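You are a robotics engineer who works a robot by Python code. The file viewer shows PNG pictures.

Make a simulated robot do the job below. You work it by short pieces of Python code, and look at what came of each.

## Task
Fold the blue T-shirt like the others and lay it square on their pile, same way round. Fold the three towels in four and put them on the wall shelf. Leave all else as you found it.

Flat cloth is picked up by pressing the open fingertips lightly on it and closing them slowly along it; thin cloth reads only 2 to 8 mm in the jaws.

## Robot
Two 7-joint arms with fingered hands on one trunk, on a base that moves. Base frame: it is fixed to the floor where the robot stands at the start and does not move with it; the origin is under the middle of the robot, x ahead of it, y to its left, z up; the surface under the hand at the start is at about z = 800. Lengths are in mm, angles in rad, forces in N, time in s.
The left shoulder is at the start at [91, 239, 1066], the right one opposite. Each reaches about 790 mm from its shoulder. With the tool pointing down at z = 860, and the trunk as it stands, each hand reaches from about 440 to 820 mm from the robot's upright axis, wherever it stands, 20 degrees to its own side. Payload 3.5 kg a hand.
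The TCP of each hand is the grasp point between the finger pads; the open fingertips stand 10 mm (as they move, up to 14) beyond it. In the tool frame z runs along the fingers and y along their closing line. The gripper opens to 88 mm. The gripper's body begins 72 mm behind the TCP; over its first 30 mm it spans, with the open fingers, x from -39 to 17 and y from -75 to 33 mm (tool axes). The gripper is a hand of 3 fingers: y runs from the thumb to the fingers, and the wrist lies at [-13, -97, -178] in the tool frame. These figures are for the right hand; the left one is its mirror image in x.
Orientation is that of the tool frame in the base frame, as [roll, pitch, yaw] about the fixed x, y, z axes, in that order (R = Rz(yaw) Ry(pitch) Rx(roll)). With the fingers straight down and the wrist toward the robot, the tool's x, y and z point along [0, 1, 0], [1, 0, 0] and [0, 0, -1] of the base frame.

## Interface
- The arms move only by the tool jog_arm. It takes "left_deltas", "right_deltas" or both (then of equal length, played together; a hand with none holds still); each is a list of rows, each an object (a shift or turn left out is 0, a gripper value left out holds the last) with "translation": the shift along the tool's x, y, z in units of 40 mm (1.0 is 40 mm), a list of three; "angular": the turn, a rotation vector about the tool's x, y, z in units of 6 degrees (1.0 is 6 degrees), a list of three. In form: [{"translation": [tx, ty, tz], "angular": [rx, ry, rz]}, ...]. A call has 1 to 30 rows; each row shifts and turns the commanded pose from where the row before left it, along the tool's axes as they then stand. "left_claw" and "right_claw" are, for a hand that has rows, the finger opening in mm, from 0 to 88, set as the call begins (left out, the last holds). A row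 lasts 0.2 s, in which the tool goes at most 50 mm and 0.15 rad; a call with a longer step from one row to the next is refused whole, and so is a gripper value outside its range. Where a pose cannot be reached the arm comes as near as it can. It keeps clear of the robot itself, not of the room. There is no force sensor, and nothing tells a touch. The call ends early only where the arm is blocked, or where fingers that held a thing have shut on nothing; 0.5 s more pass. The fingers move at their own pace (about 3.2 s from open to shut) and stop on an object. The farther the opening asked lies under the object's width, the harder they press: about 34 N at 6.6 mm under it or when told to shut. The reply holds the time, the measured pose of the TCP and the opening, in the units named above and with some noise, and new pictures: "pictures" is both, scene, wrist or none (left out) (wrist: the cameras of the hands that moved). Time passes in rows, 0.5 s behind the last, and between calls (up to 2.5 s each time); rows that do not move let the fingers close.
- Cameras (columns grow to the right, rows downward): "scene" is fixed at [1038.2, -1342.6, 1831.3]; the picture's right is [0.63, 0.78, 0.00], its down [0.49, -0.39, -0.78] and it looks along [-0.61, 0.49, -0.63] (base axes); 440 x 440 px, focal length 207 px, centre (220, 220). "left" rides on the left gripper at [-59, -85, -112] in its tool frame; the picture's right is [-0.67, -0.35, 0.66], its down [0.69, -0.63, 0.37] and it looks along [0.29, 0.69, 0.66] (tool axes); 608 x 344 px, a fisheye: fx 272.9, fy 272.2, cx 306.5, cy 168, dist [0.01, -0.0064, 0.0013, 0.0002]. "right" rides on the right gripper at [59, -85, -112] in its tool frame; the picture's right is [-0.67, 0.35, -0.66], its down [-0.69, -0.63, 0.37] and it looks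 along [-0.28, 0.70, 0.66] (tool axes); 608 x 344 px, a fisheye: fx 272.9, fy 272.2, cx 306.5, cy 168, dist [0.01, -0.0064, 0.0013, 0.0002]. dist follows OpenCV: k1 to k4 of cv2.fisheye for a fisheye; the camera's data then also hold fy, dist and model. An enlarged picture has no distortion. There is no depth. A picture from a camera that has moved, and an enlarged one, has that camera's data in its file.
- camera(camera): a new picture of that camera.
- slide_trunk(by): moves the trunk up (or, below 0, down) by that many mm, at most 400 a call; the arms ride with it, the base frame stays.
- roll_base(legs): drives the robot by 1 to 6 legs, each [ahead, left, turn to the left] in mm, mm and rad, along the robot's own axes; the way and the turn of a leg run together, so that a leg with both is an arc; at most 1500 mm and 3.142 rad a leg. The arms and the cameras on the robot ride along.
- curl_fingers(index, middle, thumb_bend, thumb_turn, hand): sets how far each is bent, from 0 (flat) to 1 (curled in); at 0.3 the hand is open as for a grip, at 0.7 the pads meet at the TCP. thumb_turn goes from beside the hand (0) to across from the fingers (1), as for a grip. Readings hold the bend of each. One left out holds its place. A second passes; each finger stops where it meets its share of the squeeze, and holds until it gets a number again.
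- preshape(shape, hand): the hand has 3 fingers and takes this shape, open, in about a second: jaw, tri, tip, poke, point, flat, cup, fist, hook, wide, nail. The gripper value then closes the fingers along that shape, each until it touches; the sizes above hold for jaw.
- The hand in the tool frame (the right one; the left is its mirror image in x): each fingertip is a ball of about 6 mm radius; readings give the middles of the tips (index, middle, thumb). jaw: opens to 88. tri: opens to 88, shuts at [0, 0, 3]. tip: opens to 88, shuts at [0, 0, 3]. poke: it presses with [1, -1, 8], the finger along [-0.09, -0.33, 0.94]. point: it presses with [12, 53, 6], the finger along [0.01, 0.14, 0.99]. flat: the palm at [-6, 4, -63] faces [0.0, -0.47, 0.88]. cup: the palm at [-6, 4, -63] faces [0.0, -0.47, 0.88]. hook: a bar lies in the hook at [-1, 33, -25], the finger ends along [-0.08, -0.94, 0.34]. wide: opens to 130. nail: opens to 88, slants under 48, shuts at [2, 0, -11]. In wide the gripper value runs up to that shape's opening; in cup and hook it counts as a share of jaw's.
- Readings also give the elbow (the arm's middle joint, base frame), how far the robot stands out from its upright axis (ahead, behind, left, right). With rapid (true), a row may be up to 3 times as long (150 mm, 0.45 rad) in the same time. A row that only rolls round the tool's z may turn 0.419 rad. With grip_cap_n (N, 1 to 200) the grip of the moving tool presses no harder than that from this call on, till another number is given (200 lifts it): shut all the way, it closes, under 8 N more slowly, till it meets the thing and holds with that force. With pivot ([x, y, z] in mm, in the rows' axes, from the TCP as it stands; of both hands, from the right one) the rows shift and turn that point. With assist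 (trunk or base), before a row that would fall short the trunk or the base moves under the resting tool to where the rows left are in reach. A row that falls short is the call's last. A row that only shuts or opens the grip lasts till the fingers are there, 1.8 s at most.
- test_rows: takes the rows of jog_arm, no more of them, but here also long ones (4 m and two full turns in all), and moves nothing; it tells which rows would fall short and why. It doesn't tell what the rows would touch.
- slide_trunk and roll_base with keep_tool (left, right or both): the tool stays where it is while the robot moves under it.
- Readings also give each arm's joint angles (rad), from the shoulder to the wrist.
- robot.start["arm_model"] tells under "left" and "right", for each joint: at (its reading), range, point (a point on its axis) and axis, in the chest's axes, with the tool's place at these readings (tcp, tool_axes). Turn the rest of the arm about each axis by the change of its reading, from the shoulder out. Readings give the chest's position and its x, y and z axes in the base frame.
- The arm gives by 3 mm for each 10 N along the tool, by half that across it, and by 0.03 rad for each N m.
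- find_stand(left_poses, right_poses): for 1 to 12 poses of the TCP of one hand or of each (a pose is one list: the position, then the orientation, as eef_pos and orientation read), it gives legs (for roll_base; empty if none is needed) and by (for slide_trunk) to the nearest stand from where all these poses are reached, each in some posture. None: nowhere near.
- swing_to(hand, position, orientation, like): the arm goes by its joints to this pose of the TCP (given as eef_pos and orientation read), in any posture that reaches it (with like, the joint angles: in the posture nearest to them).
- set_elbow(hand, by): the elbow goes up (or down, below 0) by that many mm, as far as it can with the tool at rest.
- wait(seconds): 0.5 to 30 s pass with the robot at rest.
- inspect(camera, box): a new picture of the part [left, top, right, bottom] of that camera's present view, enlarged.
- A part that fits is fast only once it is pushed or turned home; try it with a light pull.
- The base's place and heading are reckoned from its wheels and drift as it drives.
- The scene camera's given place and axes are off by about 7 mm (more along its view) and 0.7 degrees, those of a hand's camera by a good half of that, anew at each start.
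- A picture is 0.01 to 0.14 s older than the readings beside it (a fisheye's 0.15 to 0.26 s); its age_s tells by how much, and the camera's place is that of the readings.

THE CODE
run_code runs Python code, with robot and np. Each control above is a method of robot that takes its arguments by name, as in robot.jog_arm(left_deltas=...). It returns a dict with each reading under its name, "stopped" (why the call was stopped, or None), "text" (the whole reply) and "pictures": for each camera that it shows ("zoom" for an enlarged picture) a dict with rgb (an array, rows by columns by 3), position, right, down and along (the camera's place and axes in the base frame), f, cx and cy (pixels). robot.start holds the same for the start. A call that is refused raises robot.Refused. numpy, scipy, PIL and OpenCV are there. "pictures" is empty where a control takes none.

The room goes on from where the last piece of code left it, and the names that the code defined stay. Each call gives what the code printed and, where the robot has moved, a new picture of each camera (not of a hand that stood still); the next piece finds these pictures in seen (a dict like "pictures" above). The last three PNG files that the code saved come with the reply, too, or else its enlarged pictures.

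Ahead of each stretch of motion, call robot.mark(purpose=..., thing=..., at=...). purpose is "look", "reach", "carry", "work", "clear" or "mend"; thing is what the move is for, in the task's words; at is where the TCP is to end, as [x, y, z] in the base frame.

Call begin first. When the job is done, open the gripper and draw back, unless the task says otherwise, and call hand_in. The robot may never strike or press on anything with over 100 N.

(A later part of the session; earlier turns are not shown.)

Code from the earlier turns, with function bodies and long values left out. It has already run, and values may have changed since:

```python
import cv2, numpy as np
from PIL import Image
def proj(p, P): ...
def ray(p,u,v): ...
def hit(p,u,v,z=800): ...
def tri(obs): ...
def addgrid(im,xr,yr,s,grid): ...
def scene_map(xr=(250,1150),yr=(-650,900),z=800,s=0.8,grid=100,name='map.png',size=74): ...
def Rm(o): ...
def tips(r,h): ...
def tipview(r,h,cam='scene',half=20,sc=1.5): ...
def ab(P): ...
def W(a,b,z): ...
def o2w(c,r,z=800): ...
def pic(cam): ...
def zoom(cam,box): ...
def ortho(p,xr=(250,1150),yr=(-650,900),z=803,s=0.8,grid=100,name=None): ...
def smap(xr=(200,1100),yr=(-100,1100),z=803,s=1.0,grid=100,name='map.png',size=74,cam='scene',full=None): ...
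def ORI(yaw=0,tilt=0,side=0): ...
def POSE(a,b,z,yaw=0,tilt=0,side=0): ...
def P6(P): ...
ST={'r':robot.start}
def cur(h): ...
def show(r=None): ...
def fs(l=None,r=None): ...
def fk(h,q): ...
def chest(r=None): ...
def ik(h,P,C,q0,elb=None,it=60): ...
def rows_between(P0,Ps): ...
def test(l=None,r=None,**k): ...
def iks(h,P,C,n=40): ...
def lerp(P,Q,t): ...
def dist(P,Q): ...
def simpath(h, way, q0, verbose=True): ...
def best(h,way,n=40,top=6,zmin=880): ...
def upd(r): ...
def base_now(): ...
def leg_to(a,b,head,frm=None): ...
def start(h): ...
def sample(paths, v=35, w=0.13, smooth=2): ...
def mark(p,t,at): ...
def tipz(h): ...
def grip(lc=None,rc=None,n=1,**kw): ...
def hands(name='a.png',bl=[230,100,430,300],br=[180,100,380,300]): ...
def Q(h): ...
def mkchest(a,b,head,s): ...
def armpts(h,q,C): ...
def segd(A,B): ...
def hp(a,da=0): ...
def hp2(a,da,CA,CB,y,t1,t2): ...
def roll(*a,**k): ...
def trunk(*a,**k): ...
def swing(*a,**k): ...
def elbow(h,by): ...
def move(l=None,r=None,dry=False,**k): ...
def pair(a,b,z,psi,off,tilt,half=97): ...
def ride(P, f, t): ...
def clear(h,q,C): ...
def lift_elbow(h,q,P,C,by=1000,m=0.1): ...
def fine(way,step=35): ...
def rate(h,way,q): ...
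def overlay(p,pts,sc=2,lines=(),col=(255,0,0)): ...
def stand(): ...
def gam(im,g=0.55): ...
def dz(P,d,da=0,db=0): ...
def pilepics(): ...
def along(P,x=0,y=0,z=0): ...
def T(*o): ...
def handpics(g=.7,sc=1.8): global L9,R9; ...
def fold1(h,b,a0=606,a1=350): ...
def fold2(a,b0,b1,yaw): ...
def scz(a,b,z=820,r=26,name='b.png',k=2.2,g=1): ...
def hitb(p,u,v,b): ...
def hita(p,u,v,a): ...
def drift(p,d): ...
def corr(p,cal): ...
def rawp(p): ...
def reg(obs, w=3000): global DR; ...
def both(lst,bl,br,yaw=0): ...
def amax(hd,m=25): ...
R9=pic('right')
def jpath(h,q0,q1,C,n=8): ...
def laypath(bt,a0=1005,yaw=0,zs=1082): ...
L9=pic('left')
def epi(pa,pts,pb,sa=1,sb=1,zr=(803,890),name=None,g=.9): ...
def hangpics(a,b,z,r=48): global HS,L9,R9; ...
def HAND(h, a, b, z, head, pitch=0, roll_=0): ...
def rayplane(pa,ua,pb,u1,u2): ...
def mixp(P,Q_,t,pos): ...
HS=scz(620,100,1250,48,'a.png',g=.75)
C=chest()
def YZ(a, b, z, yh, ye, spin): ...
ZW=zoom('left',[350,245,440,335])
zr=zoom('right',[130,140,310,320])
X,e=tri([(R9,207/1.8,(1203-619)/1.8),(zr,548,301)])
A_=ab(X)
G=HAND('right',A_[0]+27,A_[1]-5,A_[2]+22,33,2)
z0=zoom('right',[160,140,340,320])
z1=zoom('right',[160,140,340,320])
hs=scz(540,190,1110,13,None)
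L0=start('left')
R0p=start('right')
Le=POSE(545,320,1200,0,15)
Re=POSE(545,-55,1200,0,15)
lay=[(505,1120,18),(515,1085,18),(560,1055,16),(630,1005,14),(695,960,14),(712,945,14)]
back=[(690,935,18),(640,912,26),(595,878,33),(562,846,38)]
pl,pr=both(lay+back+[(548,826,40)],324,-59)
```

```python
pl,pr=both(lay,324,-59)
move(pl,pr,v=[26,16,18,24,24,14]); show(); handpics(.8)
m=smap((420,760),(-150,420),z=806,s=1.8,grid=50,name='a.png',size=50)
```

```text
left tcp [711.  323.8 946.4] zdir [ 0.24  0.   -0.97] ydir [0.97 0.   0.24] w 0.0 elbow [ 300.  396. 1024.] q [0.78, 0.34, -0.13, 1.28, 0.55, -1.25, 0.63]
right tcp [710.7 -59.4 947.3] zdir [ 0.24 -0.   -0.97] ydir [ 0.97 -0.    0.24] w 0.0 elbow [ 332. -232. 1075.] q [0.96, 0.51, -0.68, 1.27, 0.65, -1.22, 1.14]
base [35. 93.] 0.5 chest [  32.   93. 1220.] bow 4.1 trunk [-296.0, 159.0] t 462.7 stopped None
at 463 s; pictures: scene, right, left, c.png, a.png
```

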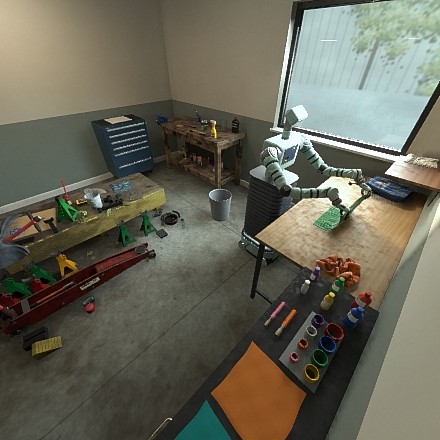

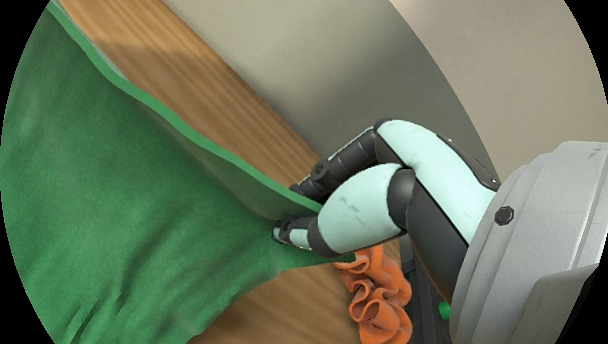

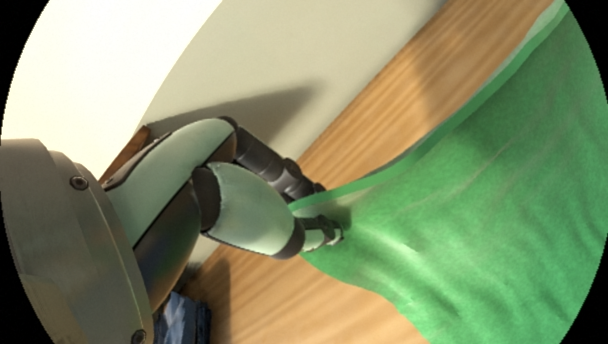

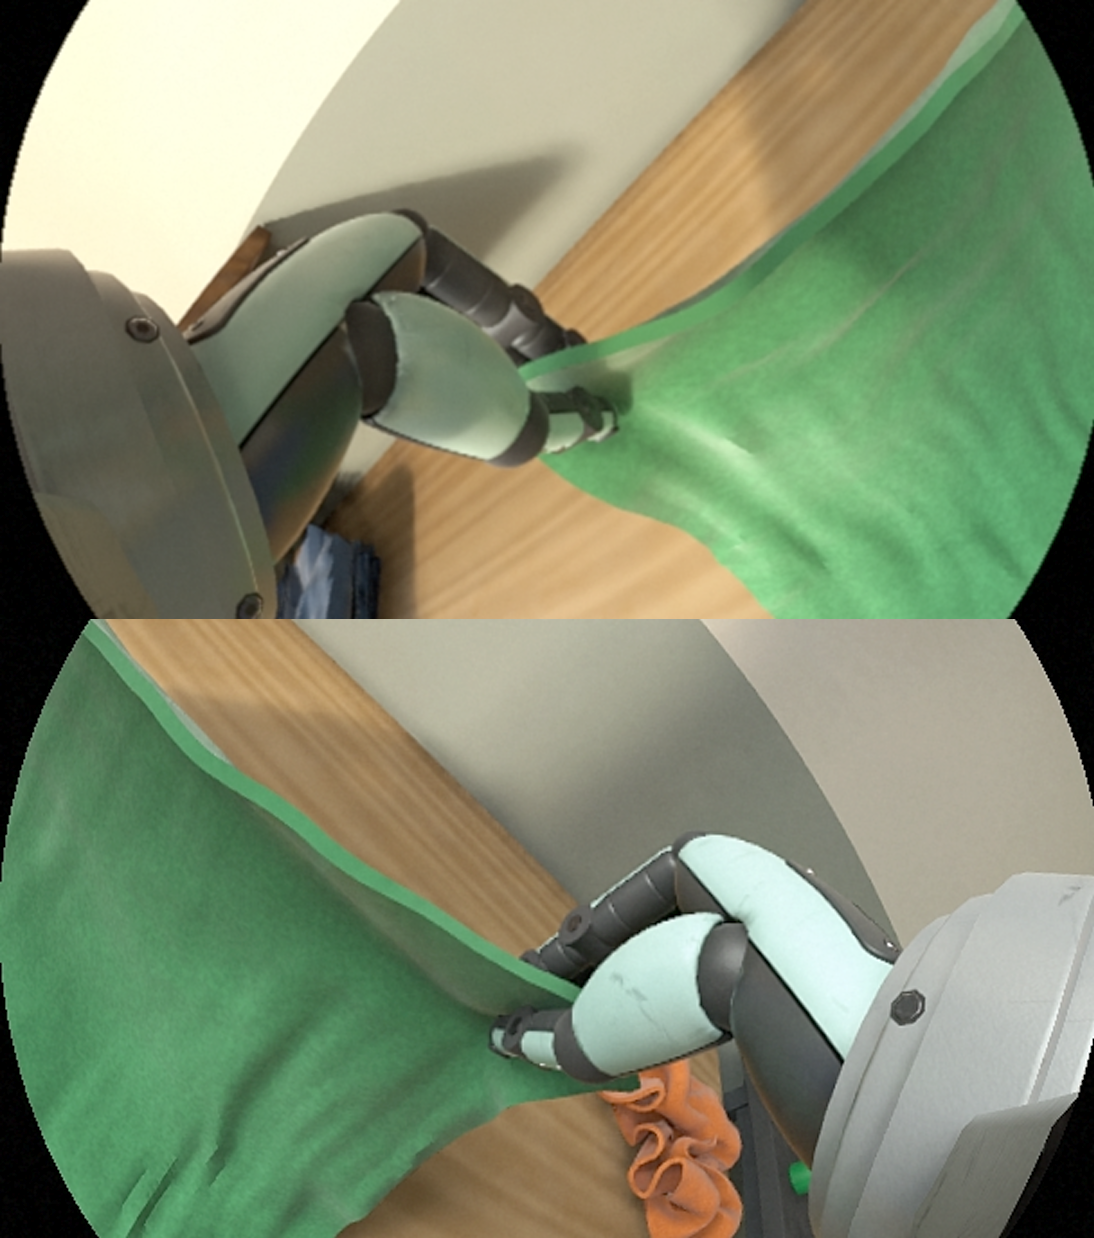

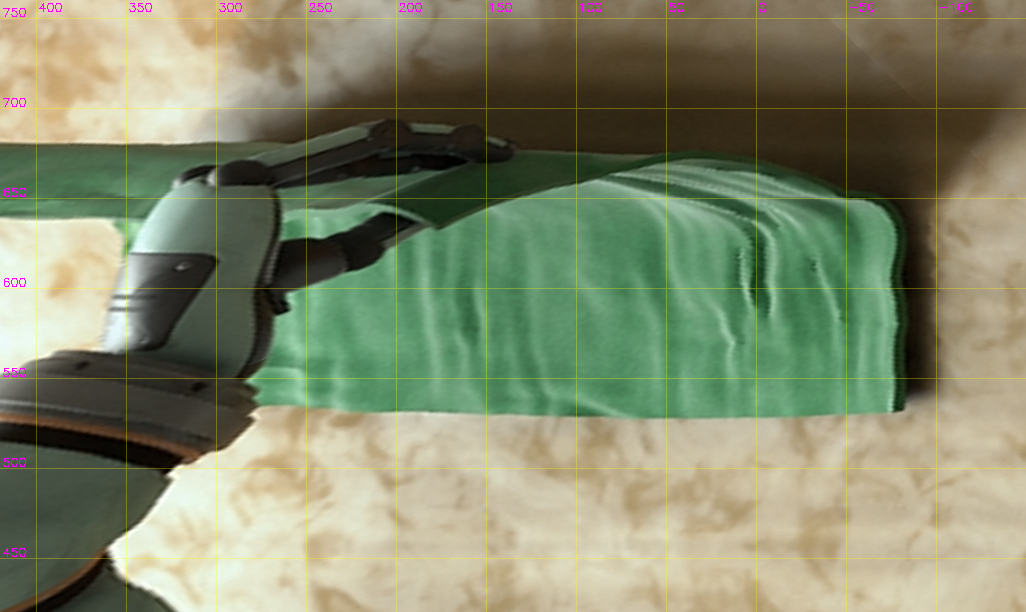

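```python
pl,pr=both([(690,935,18),(645,912,26),(603,880,33),(576,848,38)],324,-59)
move(pl,pr,v=[14,22,22,16]); show(); handpics(.8)
m=smap((420,760),(-150,420),z=806,s=1.8,grid=50,name='a.png',size=50)
```

```text
left tcp [573.9 323.4 849.7] zdir [ 0.61  0.   -0.79] ydir [0.79 0.01 0.61] w 0.0 elbow [105. 394. 925.] q [0.1, 0.22, -0.18, 1.72, -0.17, -0.53, 0.69]
right tcp [574.1 -59.3 850. ] zdir [ 0.61 -0.   -0.79] ydir [ 0.79 -0.    0.61] w 0.0 elbow [ 186. -274.  968.] q [0.37, 0.53, -0.78, 1.7, -0.4, -1.01, 1.66]
base [35. 93.] 0.5 chest [  30.   93. 1220.] bow 4.0 trunk [-296.0, 159.0] t 465.4 stopped None
at 466 s; pictures: scene, right, left, c.png, a.png
```

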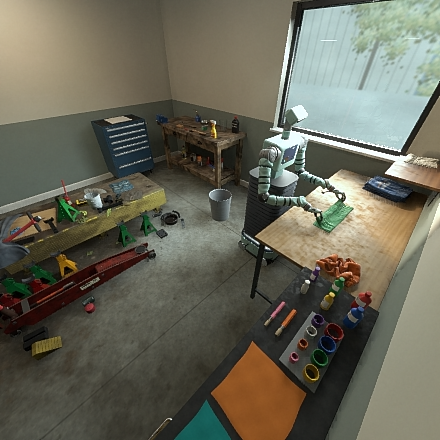

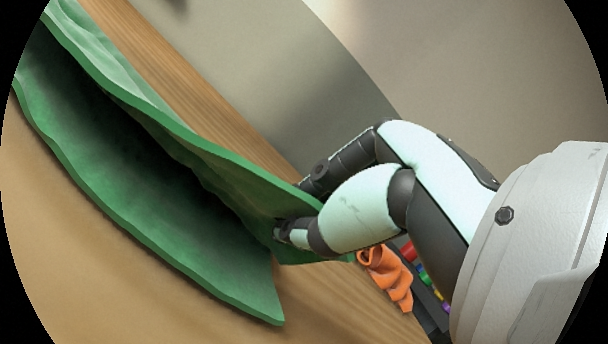

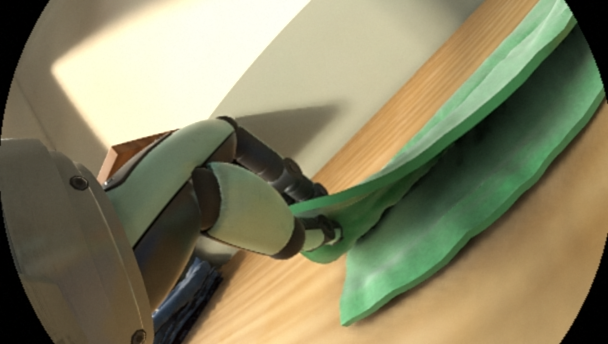

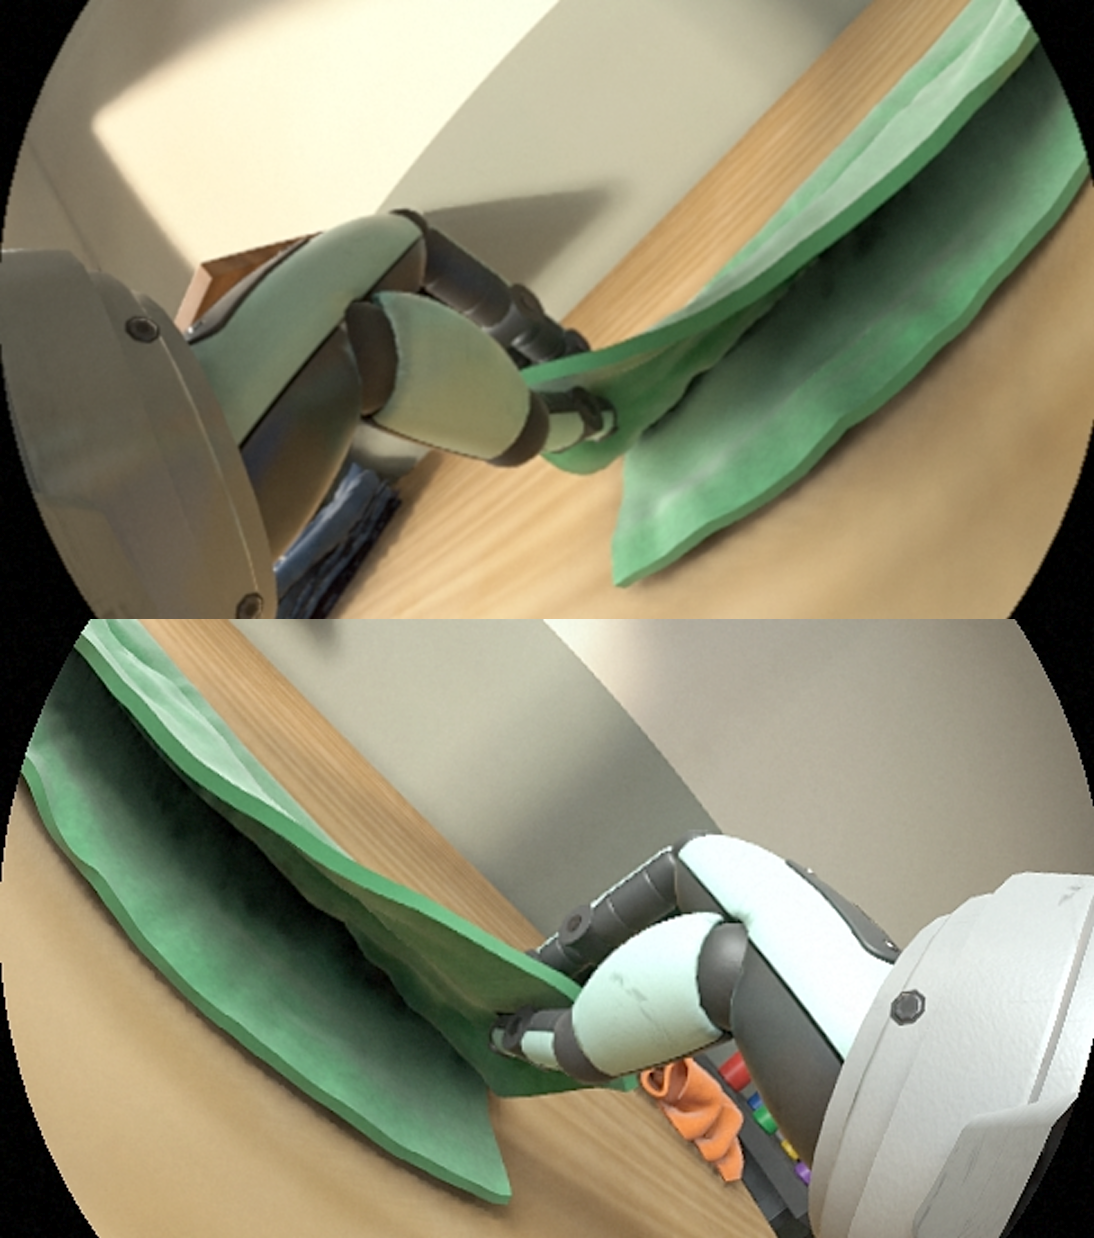

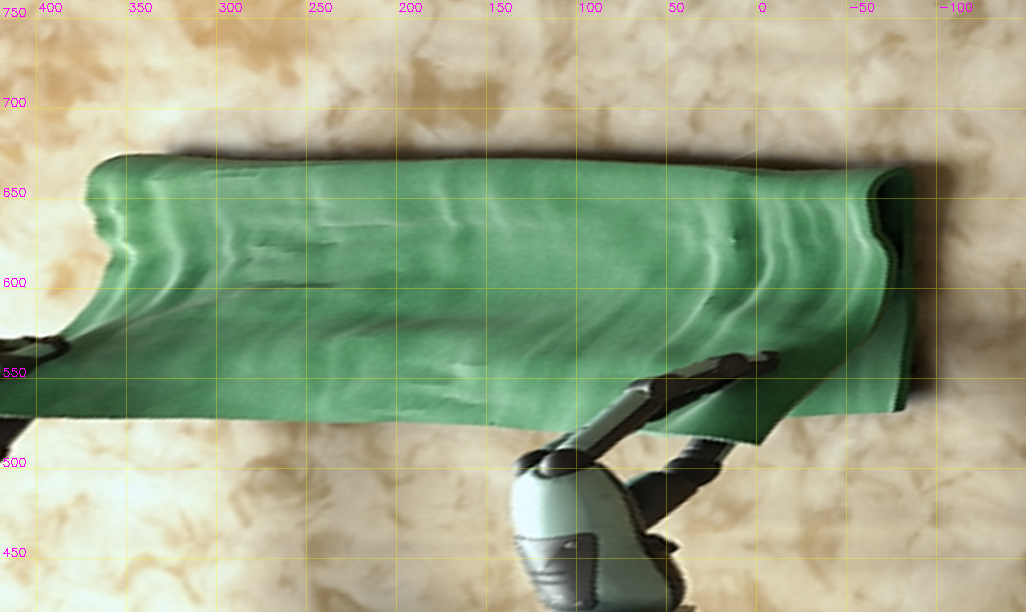

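```python
cl=ab(hit(L9,617/1.8,580/1.8,808)); cr=ab(hit(R9,510/1.8,(1197-619)/1.8,808)); print(cl.round(),cr.round())
move([POSE(567,325,827,0,40)],[POSE(568,-56,827,0,40)],v=10)
mark('clear','green towel',POSE(540,-200,950))
move([POSE(562,325,836,0,38),POSE(548,325,850,0,32),POSE(540,318,895,-8,22)],[POSE(563,-56,836,0,38),POSE(549,-57,850,0,32),POSE(535,-75,895,0,22)],v=[2.5,10,22],lc=42,rc=42)
show(); handpics(.8)
m=smap((460,720),(-150,420),z=812,s=1.8,grid=50,name='a.png',size=50); scz(600,130,820,26,g=.8);
```

```text
[539. 343. 808.] [544. -89. 808.]
left tcp [538.3 317.3 896.5] zdir [ 0.37 -0.05 -0.93] ydir [ 0.92 -0.12  0.37] w 41.9 elbow [130. 464. 953.] q [0.17, 0.48, -0.25, 1.99, 0.46, -1.11, 0.7]
right tcp [532.9 -74.5 898.4] zdir [ 0.38  0.   -0.93] ydir [0.93 0.   0.38] w 42.4 elbow [ 189. -304.  987.] q [0.38, 0.64, -0.66, 2.03, 0.26, -1.38, 1.4]
base [35. 93.] 0.5 chest [  30.   93. 1220.] bow 4.0 trunk [-296.0, 159.0] t 469.0 stopped None
at 469 s; pictures: scene, right, left, c.png, a.png, b.png
```

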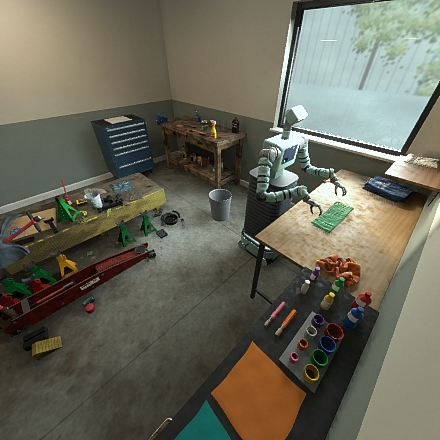

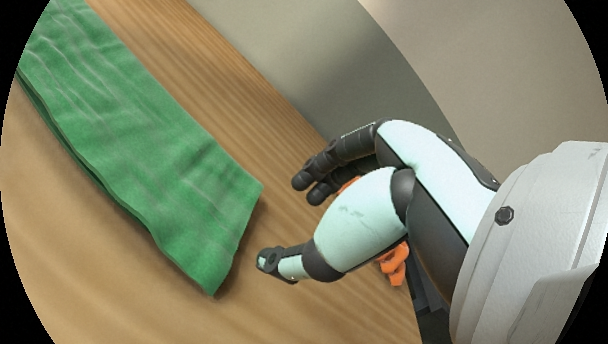

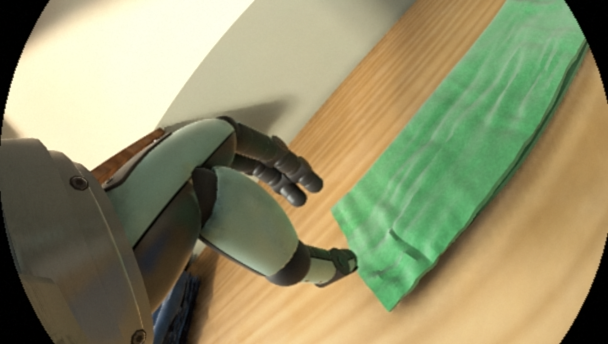

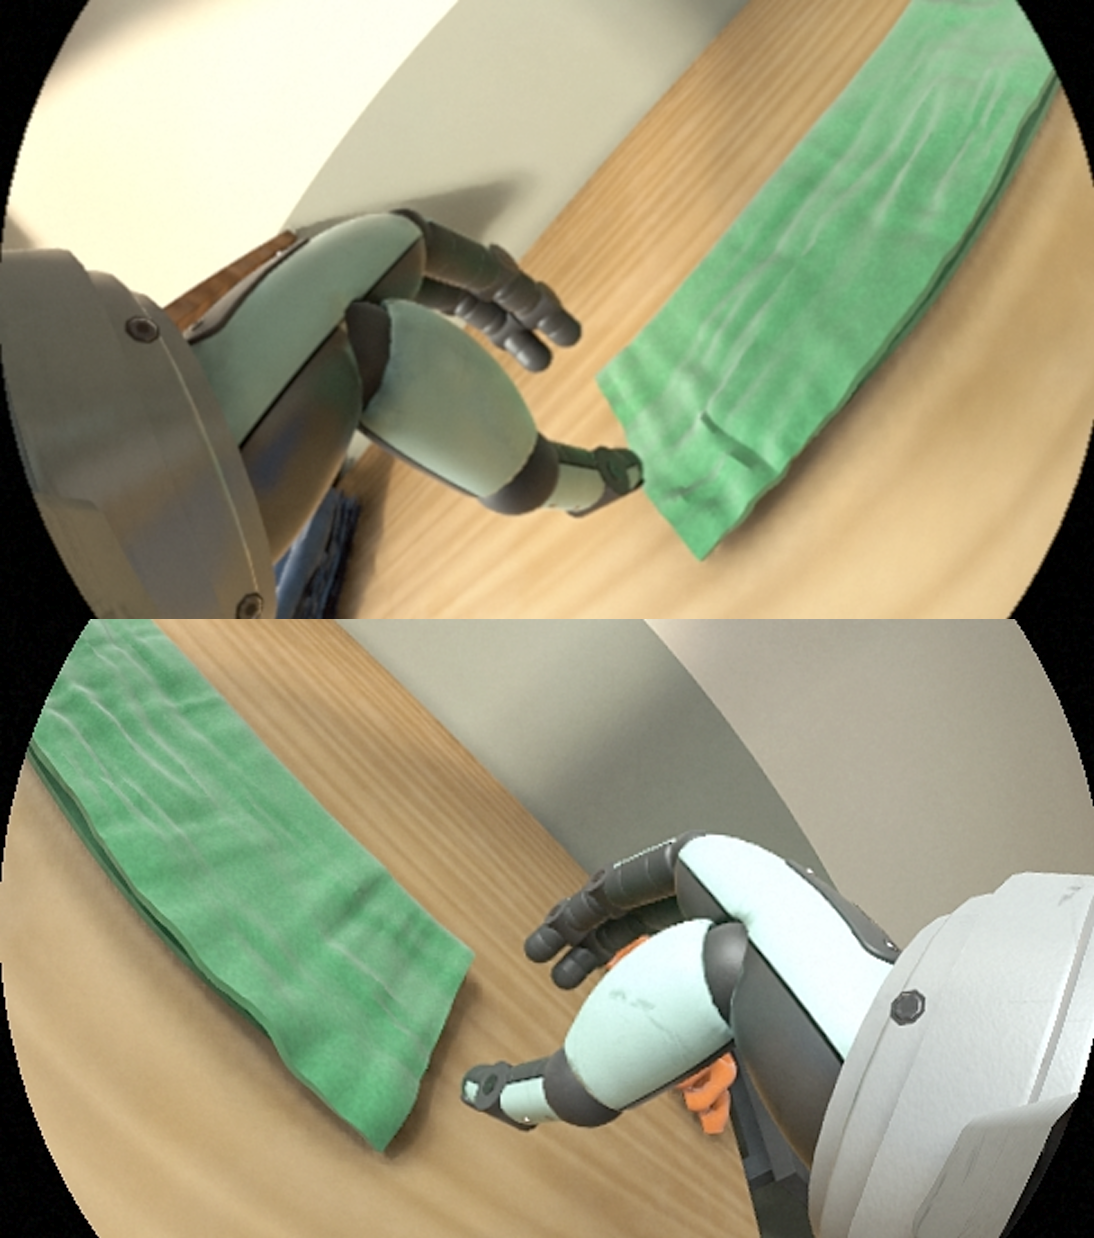

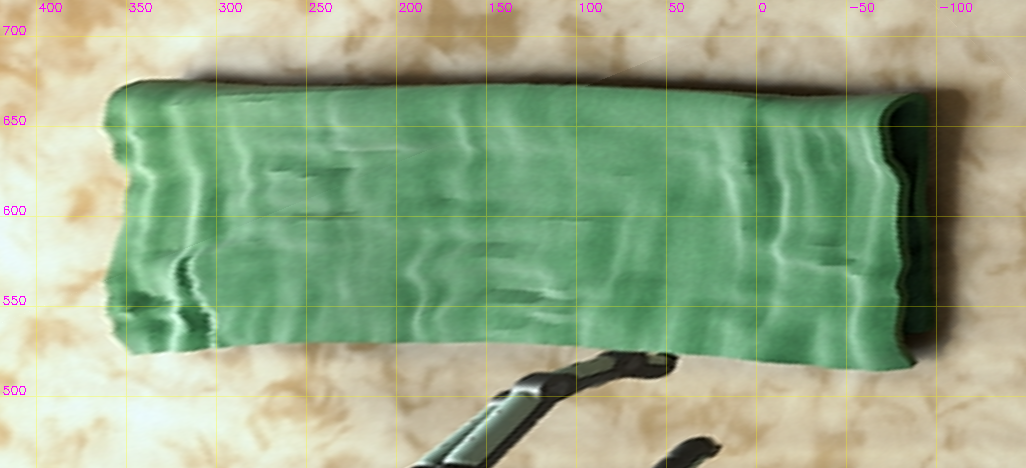

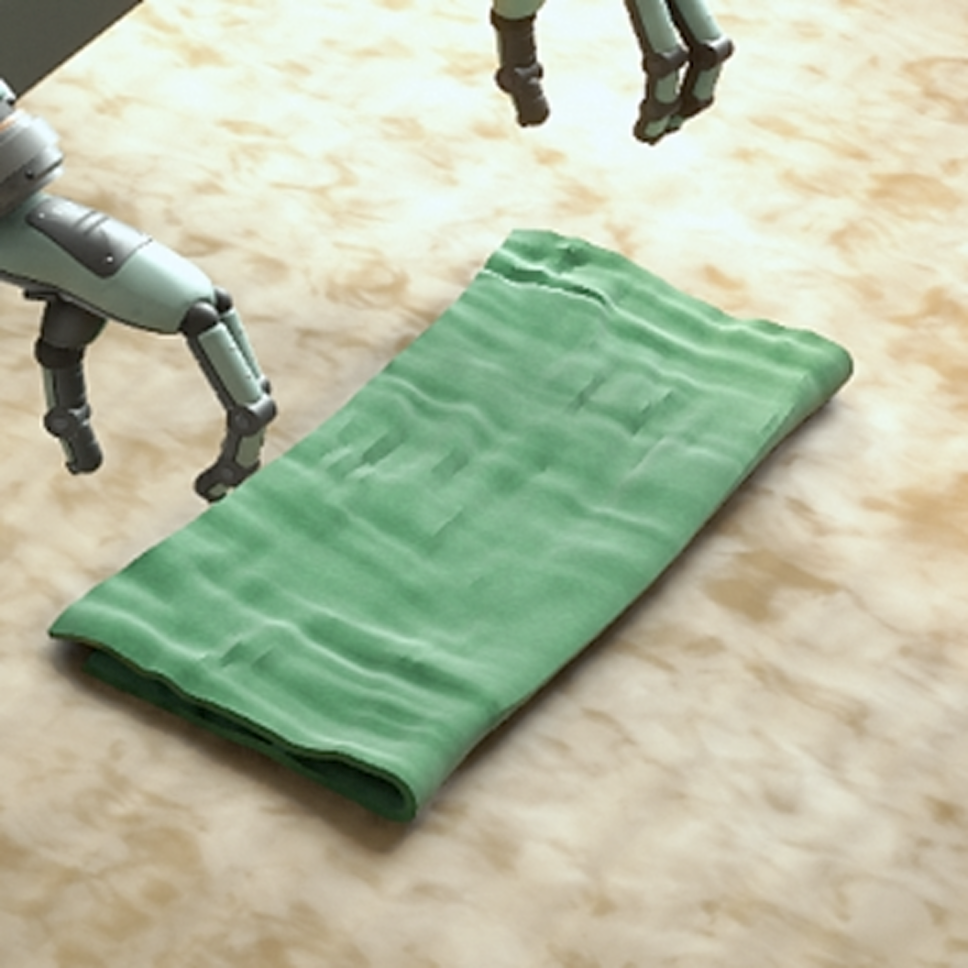

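```python
for n,(u,v,z) in dict(top_open=(388,258,1092),mid=(340,212,1095),m2=(305,178,1098),tube=(290,143,1115),bot_open=(328,270,1084)).items(): print(n,ab(hit(ZW,u,v,z)).round())
print('green ends',ab(hit(L9,702/1.8,558/1.8,814)).round(),ab(hit(L9,597/1.8,379/1.8,822)).round(),ab(hit(R9,383/1.8,(1150-619)/1.8,814)).round(),ab(hit(R9,474/1.8,(958-619)/1.8,822)).round())
C=chest()
for t in (0,):
    w=[start('left'),POSE(580,215,895,-50,12),POSE(603,122,860,-90,1.5),POSE(603,122,815,-90,1.5),POSE(590,122,1070,-85,8)]
    print(rate('left',[(P,C) for P in w],Q('left'))); simpath('left',[(P,C) for P in w],Q('left'))
```

```text
top_open [ 997.  923. 1092.]
mid [ 992.  987. 1095.]
m2 [ 989. 1040. 1098.]
tube [ 987. 1066. 1115.]
bot_open [ 956.  924. 1084.]
green ends [520. 337. 814.] [659. 340. 822.] [517. -81. 814.] [658. -84. 822.]
(np.float64(63.9), 0.03, (118, 'table'), array([ 1.6443456 ,  0.1588043 ,  0.03612086,  0.06491   ,  1.61238225,
       -1.84521494, -0.77081827]))
  left [540. 318. 895.] q [ 0.18  0.49 -0.25  1.97  0.47 -1.09  0.69] elb [132. 465. 954.] margin 0.55 err 0.2
  left [580. 215. 895.] q [ 0.68  0.66 -0.62  1.55  1.37 -0.99 -0.03] elb [ 264.  480. 1036.] margin 0.58 err 0.0
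  left [603. 122. 860.] q [ 1.12  0.24 -0.72  0.64  1.9  -1.4  -0.88] elb [ 354.  328. 1091.] margin 0.61 err 0.3
  left [603. 122. 815.] q [ 1.21  0.08 -0.68  0.19  1.94 -1.33 -1.21] elb [ 356.  274. 1107.] margin 0.16 err 1.8
  left [ 590.  122. 1070.] q [ 1.64  0.16 -0.11  0.06  1.76 -1.84 -0.77] elb [ 383.  270. 1253.] margin 0.03 err 63.9
at 469 s; pictures: none, as the robot has not moved
```

```python
mark('reach','green towel',POSE(603,112,815))
roll((18,300,-45)); show(); C=chest()
w=[POSE(590,112,875,-80,6),POSE(603,112,850,-90,1.5),POSE(603,112,826,-90,1.5)]
print(rate('left',[(start('left'),C)]+[(P,C) for P in w+[POSE(603,112,815,-90,1.5),POSE(600,112,1070,-85,8)]],Q('left')))
move(l=w,v=[25,18,10],w=.13,lc=66); show(); print(tipz('left'))
L9=pic('left'); a_=smap((500,720),(-130,380),812,2,50,None,size=150,cam='left',full=L9)
p=scz(600,130,820,26,None); b_=ortho(p,(500,720),(-130,380),812,2,50); Image.fromarray(np.vstack([a_,b_])).save('a.png')
Image.fromarray(overlay(scz(603,112,830,7,None),list(tips(ST['r'],'left')),2)).save('b.png')
```

```text
left tcp [537.2 109.8 896.4] zdir [ 0.23 -0.3  -0.93] ydir [ 0.57 -0.73  0.38] w 41.9 elbow [347. 500. 953.] q [0.17, 0.48, -0.25, 1.99, 0.46, -1.11, 0.7]
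right tcp [ 258.7 -167.   897.8] zdir [ 0.27 -0.26 -0.93] ydir [ 0.66 -0.65  0.38] w 42.4 elbow [-147.  -90.  987.] q [0.38, 0.64, -0.66, 2.03, 0.26, -1.38, 1.4]
base [ 22. 299.] -44.4 chest [  16.  305. 1220.] bow 4.0 trunk [-296.0, 159.0] t 471.9 stopped None
(np.float64(0.5), 0.54, (100, 'table'), array([ 0.79960552,  1.08694234, -0.40108564,  1.67805396,  1.80149477,
       -1.34578009,  0.20513912]))
left tcp [602.8 111.7 825.5] zdir [-0.   -0.03 -1.  ] ydir [-0.   -1.    0.03] w 65.4 elbow [ 459.  455. 1039.] q [0.59, 0.75, -0.5, 1.28, 1.57, -1.09, -0.34]
right tcp [ 258.9 -167.4  897.6] zdir [ 0.27 -0.26 -0.93] ydir [ 0.66 -0.65  0.38] w 42.4 elbow [-147.  -90.  987.] q [0.38, 0.64, -0.66, 2.03, 0.26, -1.38, 1.4]
base [ 22. 299.] -44.4 chest [  17.  304. 1220.] bow 4.1 trunk [-296.0, 159.0] t 474.1 stopped None
[[597.9, 72.0, 823.4], [612.0, 72.8, 823.5], [602.9, 151.8, 822.3]]
at 474 s; pictures: scene, right, left, a.png, b.png
```

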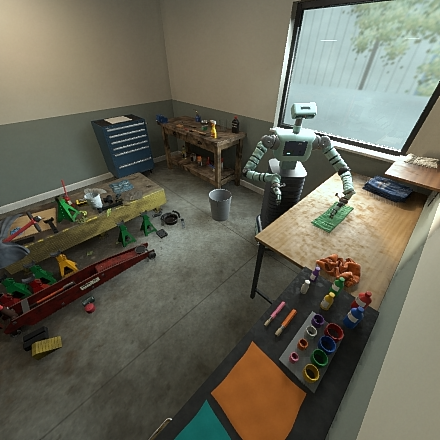

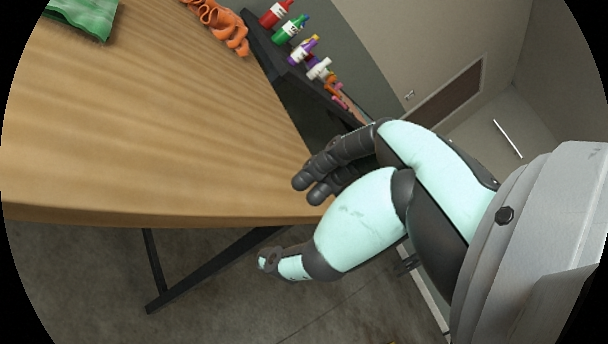

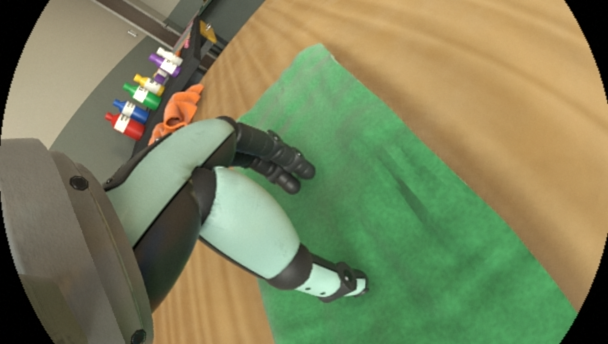

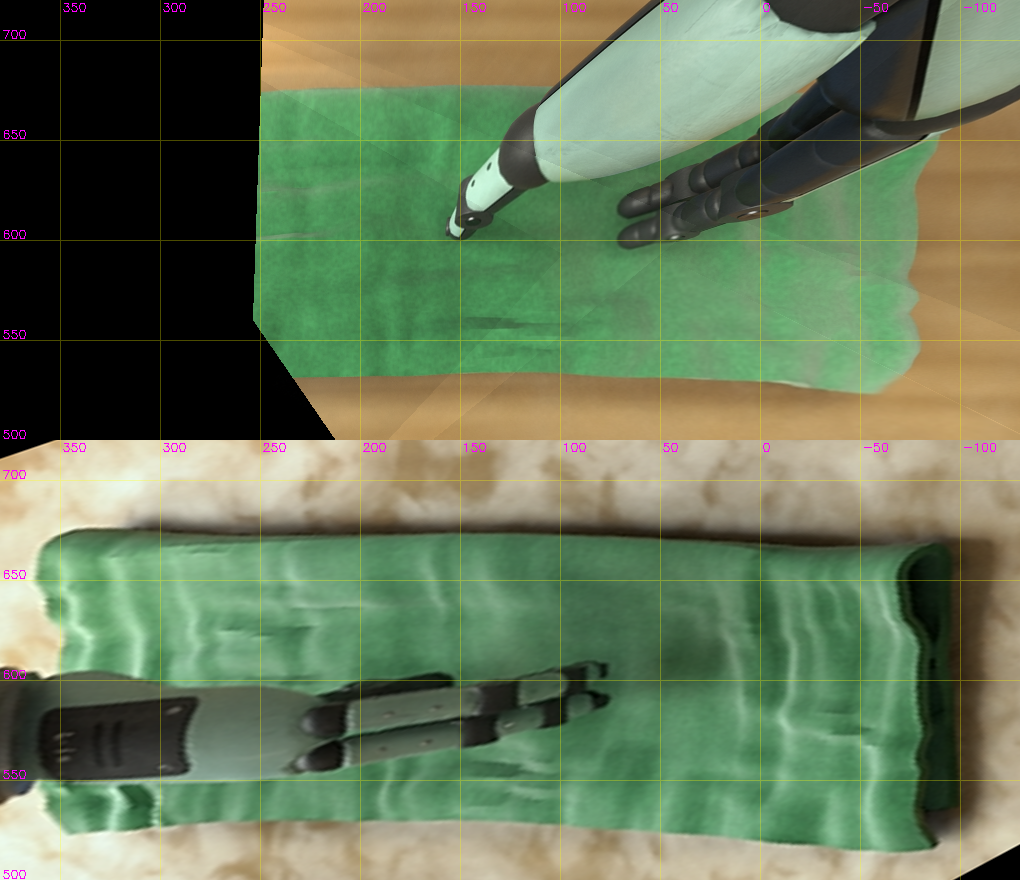

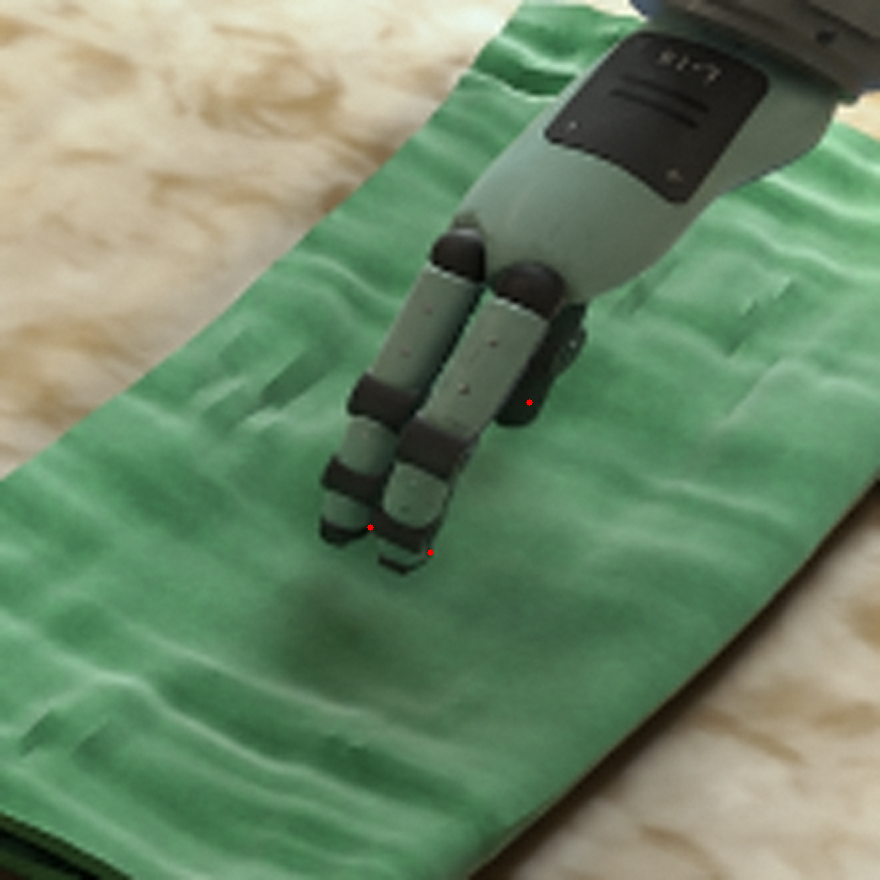

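```python
move(l=[POSE(603,119,822,-90,1.2),POSE(603,119,814.5,-90,1.2)],v=6); print(tipz('left'))
move(l=[POSE(603,119,814.5,-90,1.2)],hold=12,lc=0,grip_cap_n=20); print(tipz('left'),ST['r']['left_grip_width'])
mark('work','green towel',POSE(600,119,1070))
move(l=[POSE(603,119,870,-90,1.5)],v=16); p1=scz(600,130,850,26,'a.png',g=.8)
print(ST['r']['left_grip_width'])
```

```text
[[598.3, 78.8, 813.7], [612.4, 79.6, 813.9], [603.3, 158.6, 813.0]]
[[597.7, 119.4, 813.3], [613.5, 119.8, 812.4], [603.8, 136.4, 813.3]] 0.0
0.0
at 482 s; pictures: scene, left, a.png
```

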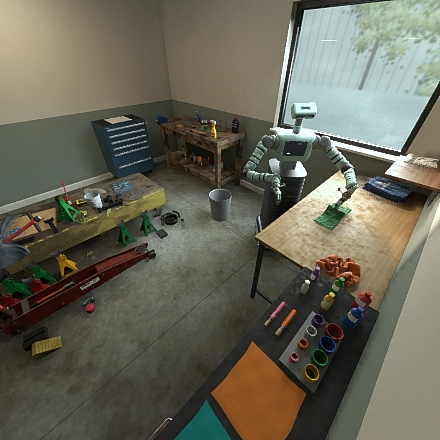

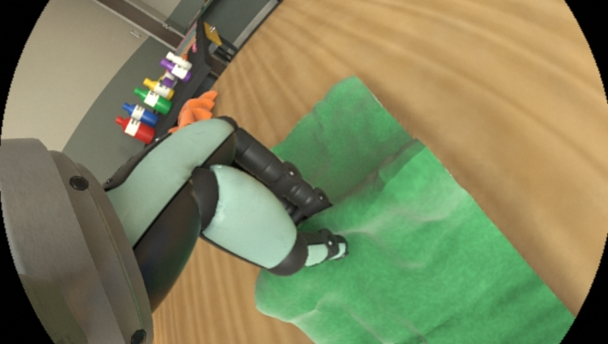

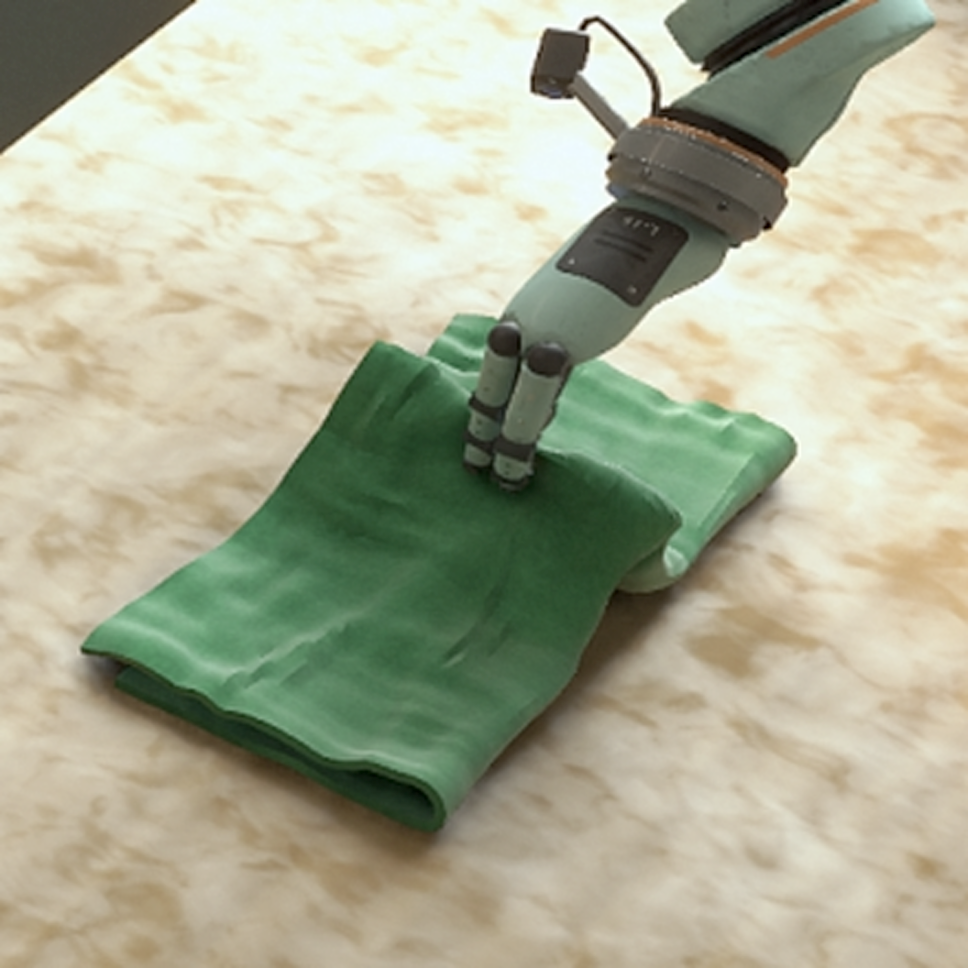

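```python
move(l=[POSE(603,119,960,-90,3),POSE(600,125,1085,-78,12)],v=24,hold=2); show()
p=scz(600,125,980,28,'a.png',g=.7)
f=stand()
for STD in [(35,600,-60,210),(35,540,-60,210),(50,560,-69,210)]:
    C=mkchest(*STD); P0=ride(dz(cur('left'),78),f,STD[:3]); q=ik('left',P0,C,Q('left'))[0]
    lp=laypath(800,1000); wj=[P0,POSE(700,500,1330,-45,40),POSE(900,750,1340,-8,50)]+lp+[POSE(700,800,1115,0,58)]
    print(STD,rate('left',[(P,C) for P in wj],q)[:3]); simpath('left',[(P,C) for P in wj],q);
```

```text
left tcp [ 600.4  124.4 1084.6] zdir [ 0.04 -0.2  -0.98] ydir [ 0.2  -0.96  0.21] w 0.0 elbow [ 502.  517. 1147.] q [0.71, 1.16, -0.33, 1.81, 1.7, -1.26, 0.36]
right tcp [ 259.2 -167.3  897.6] zdir [ 0.27 -0.26 -0.93] ydir [ 0.66 -0.65  0.38] w 42.4 elbow [-147.  -90.  987.] q [0.38, 0.64, -0.66, 2.02, 0.26, -1.38, 1.4]
base [ 22. 299.] -44.4 chest [  17.  305. 1221.] bow 4.0 trunk [-296.0, 159.0] t 484.6 stopped None
(35, 600, -60, 210) (np.float64(0.6), 0.34, (73, 'shelf'))
  left [ 545.  276. 1163.] q [ 0.74  1.05 -0.42  1.63  1.69 -1.28  0.27] elb [ 534.  676. 1223.] margin 0.88 err 0.1
  left [ 700.  500. 1330.] q [-0.16  1.37  0.64  2.01  1.2  -1.12  0.92] elb [ 499.  874. 1253.] margin 0.50 err 0.0
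  left [ 900.  750. 1340.] q [-0.18  1.23  0.91  1.44  0.75 -0.91  0.64] elb [ 486.  880. 1217.] margin 0.53 err 0.0
  left [1000.  800. 1304.] q [ 0.21  1.4   0.5   0.73  0.67 -0.46  0.42] elb [ 524.  825. 1269.] margin 0.69 err 0.2
  left [ 965.  800. 1276.] q [-0.06  1.25  0.73  1.07  0.51 -0.6   0.64] elb [ 500.  859. 1220.] margin 0.88 err 0.3
  left [ 925.  800. 1250.] q [-0.18  1.06  0.87  1.35  0.39 -0.67  0.72] elb [ 469.  876. 1170.] margin 0.97 err 0.1
  left [ 860.  800. 1194.] q [-0.29  0.77  0.94  1.67  0.24 -0.68  0.75] elb [ 407.  884. 1102.] margin 0.85 err 0.0
  left [ 800.  800. 1142.] q [-0.35  0.49  0.95  1.86  0.07 -0.55  0.74] elb [ 338.  874. 1052.] margin 0.65 err 0.0
  left [ 768.  800. 1112.] q [-0.35  0.32  0.96  1.91 -0.08 -0.39  0.7 ] elb [ 295.  856. 1030.] margin 0.60 err 0.0
  left [ 700.  800. 1115.] q [-0.49  0.18  0.94  2.17 -0.02 -0.5   0.72] elb [ 234.  868. 1029.] margin 0.34 err 0.0
(35, 540, -60, 210) (np.float64(0.6), 0.42, (73, 'shelf'))
  left [ 545.  216. 1163.] q [ 0.74  1.05 -0.42  1.63  1.69 -1.28  0.27] elb [ 534.  616. 1223.] margin 0.88 err 0.1
  left [ 700.  500. 1330.] q [-0.34  1.25  0.9   2.04  1.35 -1.15  0.73] elb [ 473.  845. 1228.] margin 0.47 err 0.0
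  left [ 900.  750. 1340.] q [-0.24  1.2   1.08  1.37  0.91 -0.88  0.39] elb [ 476.  833. 1212.] margin 0.51 err 0.0
  left [1000.  800. 1304.] q [ 0.2   1.45  0.6   0.53  1.09 -0.39 -0.11] elb [ 523.  772. 1285.] margin 0.50 err 0.6
  left [ 965.  800. 1276.] q [-0.17  1.28  0.85  0.95  0.75 -0.49  0.36] elb [ 492.  819. 1232.] margin 0.74 err 0.3
  left [ 925.  800. 1250.] q [-0.27  1.07  0.99  1.25  0.6  -0.57  0.46] elb [ 459.  835. 1178.] margin 0.88 err 0.2
  left [ 860.  800. 1194.] q [-0.35  0.77  1.07  1.58  0.47 -0.57  0.49] elb [ 396.  842. 1108.] margin 0.80 err 0.0
  left [ 800.  800. 1142.] q [-0.41  0.5   1.08  1.78  0.35 -0.44  0.45] elb [ 328.  832. 1060.] margin 0.73 err 0.0
  left [ 768.  800. 1112.] q [-0.43  0.35  1.07  1.83  0.27 -0.28  0.39] elb [ 289.  820. 1041.] margin 0.68 err 0.0
  left [ 700.  800. 1115.] q [-0.56  0.19  1.08  2.09  0.32 -0.38  0.43] elb [ 225.  828. 1040.] margin 0.43 err 0.0
(50, 560, -69, 210) (np.float64(0.6), 0.32, (73, 'shelf'))
  left [ 503.  160. 1163.] q [ 0.74  1.05 -0.42  1.63  1.69 -1.28  0.27] elb [ 555.  557. 1223.] margin 0.88 err 0.1
  left [ 700.  500. 1330.] q [-0.51  1.11  1.17  2.17  1.38 -1.31  0.78] elb [ 497.  832. 1204.] margin 0.33 err 0.1
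  left [ 900.  750. 1340.] q [-0.41  1.05  1.39  1.53  0.93 -1.02  0.37] elb [ 496.  821. 1185.] margin 0.38 err 0.0
  left [1000.  800. 1304.] q [-0.27  1.28  1.23  0.87  0.83 -0.59  0.1 ] elb [ 535.  788. 1239.] margin 0.77 err 0.3
  left [ 965.  800. 1276.] q [-0.32  1.08  1.3   1.17  0.74 -0.7   0.22] elb [ 510.  803. 1188.] margin 0.83 err 0.1
  left [ 925.  800. 1250.] q [-0.35  0.89  1.34  1.42  0.69 -0.73  0.27] elb [ 476.  810. 1140.] margin 0.80 err 0.0
  left [ 860.  800. 1194.] q [-0.39  0.59  1.35  1.72  0.63 -0.68  0.26] elb [ 409.  811. 1079.] margin 0.76 err 0.0
  left [ 800.  800. 1142.] q [-0.44  0.32  1.32  1.89  0.59 -0.5   0.18] elb [ 335.  805. 1043.] margin 0.62 err 0.0
  left [ 768.  800. 1112.] q [-0.48  0.18  1.28  1.93  0.56 -0.31  0.1 ] elb [ 291.  800. 1033.] margin 0.58 err 0.0
  left [ 700.  800. 1115.] q [-0.58 -0.01  1.29  2.17  0.6  -0.37  0.14] elb [ 226.  801. 1035.] margin 0.35 err 0.0
at 485 s; pictures: scene, left, a.png
```

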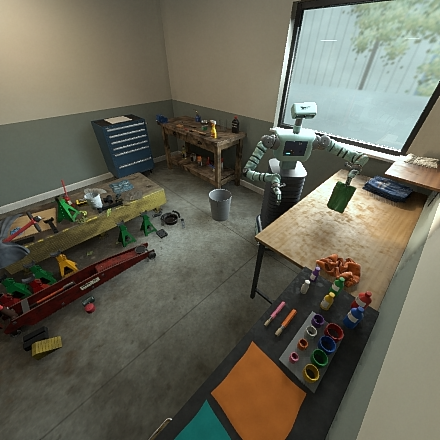

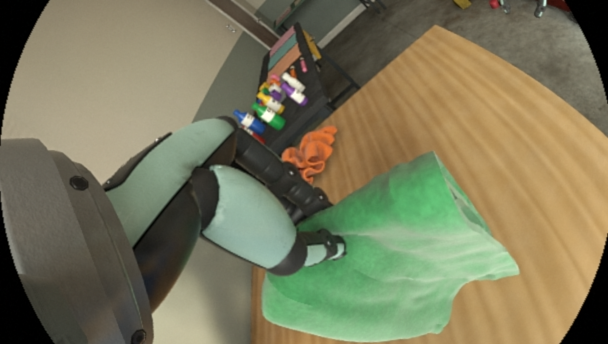

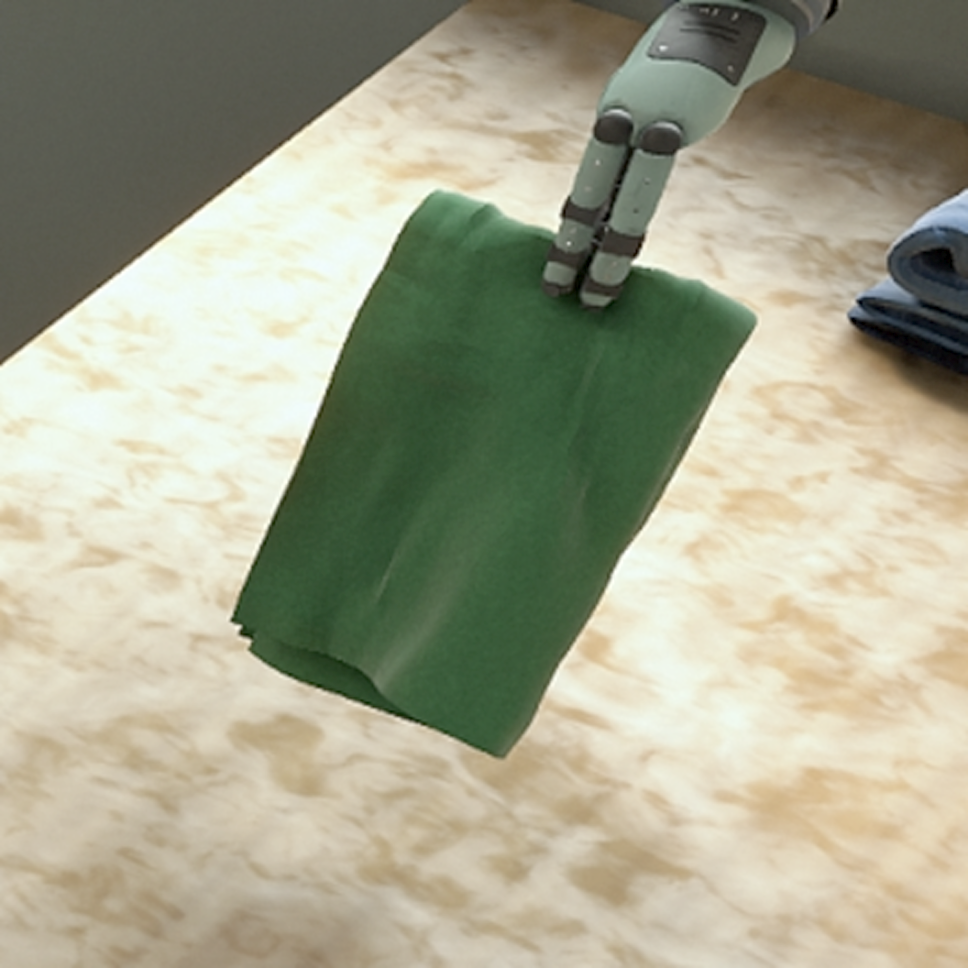

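```python
mark('carry','green towel',POSE(779,800,1114))
trunk(75); roll((50,560,-69)); show()
C=chest(); wj=[POSE(620,380,1300,-65,30),POSE(760,600,1355,-30,44),POSE(890,770,1350,-5,50)]
print(rate('left',[(start('left'),C)]+[(P,C) for P in wj+laypath(800,1000)],Q('left')))
move(l=wj,v=36,w=.12,hold=1); show()
p=scz(880,780,1200,30,None); Image.fromarray(gam(overlay(p,list(tips(ST['r'],'left')),2.2),.7)).save('b.png')
```

```text
left tcp [ 504.1  157.  1159.9] zdir [-0.04 -0.2  -0.98] ydir [-0.22 -0.95  0.21] w 0.0 elbow [ 578.  562. 1257.] q [0.81, 1.23, -0.56, 1.75, 1.73, -1.1, 0.3]
right tcp [ 72.3  33.8 973.5] zdir [ 0.14 -0.35 -0.93] ydir [ 0.33 -0.86  0.38] w 42.4 elbow [-184.  373. 1005.] q [0.15, 0.18, -0.28, 1.95, 0.17, -1.24, 0.77]
base [ 48. 553.] -68.3 chest [  43.  578. 1296.] bow 1.2 trunk [-370.0, 84.0] t 489.0 stopped None
(np.float64(122.8), 0.03, (67, 'shelf'), array([ 1.43091515,  2.53563   , -2.53563   ,  1.96016033, -0.26192552,
       -1.37566551,  2.97197   ]))
left tcp [ 890.1  769.1 1350.1] zdir [ 0.76 -0.07 -0.64] ydir [ 0.64 -0.06  0.76] w 0.0 elbow [ 495.  809. 1183.] q [-0.41, 1.02, 1.53, 1.57, 0.98, -1.11, 0.35]
right tcp [ 71.2  33.3 973.4] zdir [ 0.14 -0.35 -0.93] ydir [ 0.33 -0.86  0.38] w 42.4 elbow [-185.  372. 1005.] q [0.16, 0.18, -0.28, 1.95, 0.18, -1.24, 0.77]
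base [ 48. 553.] -68.3 chest [  43.  578. 1296.] bow 1.2 trunk [-370.0, 84.0] t 495.2 stopped None
at 495 s; pictures: scene, right, left, b.png
```

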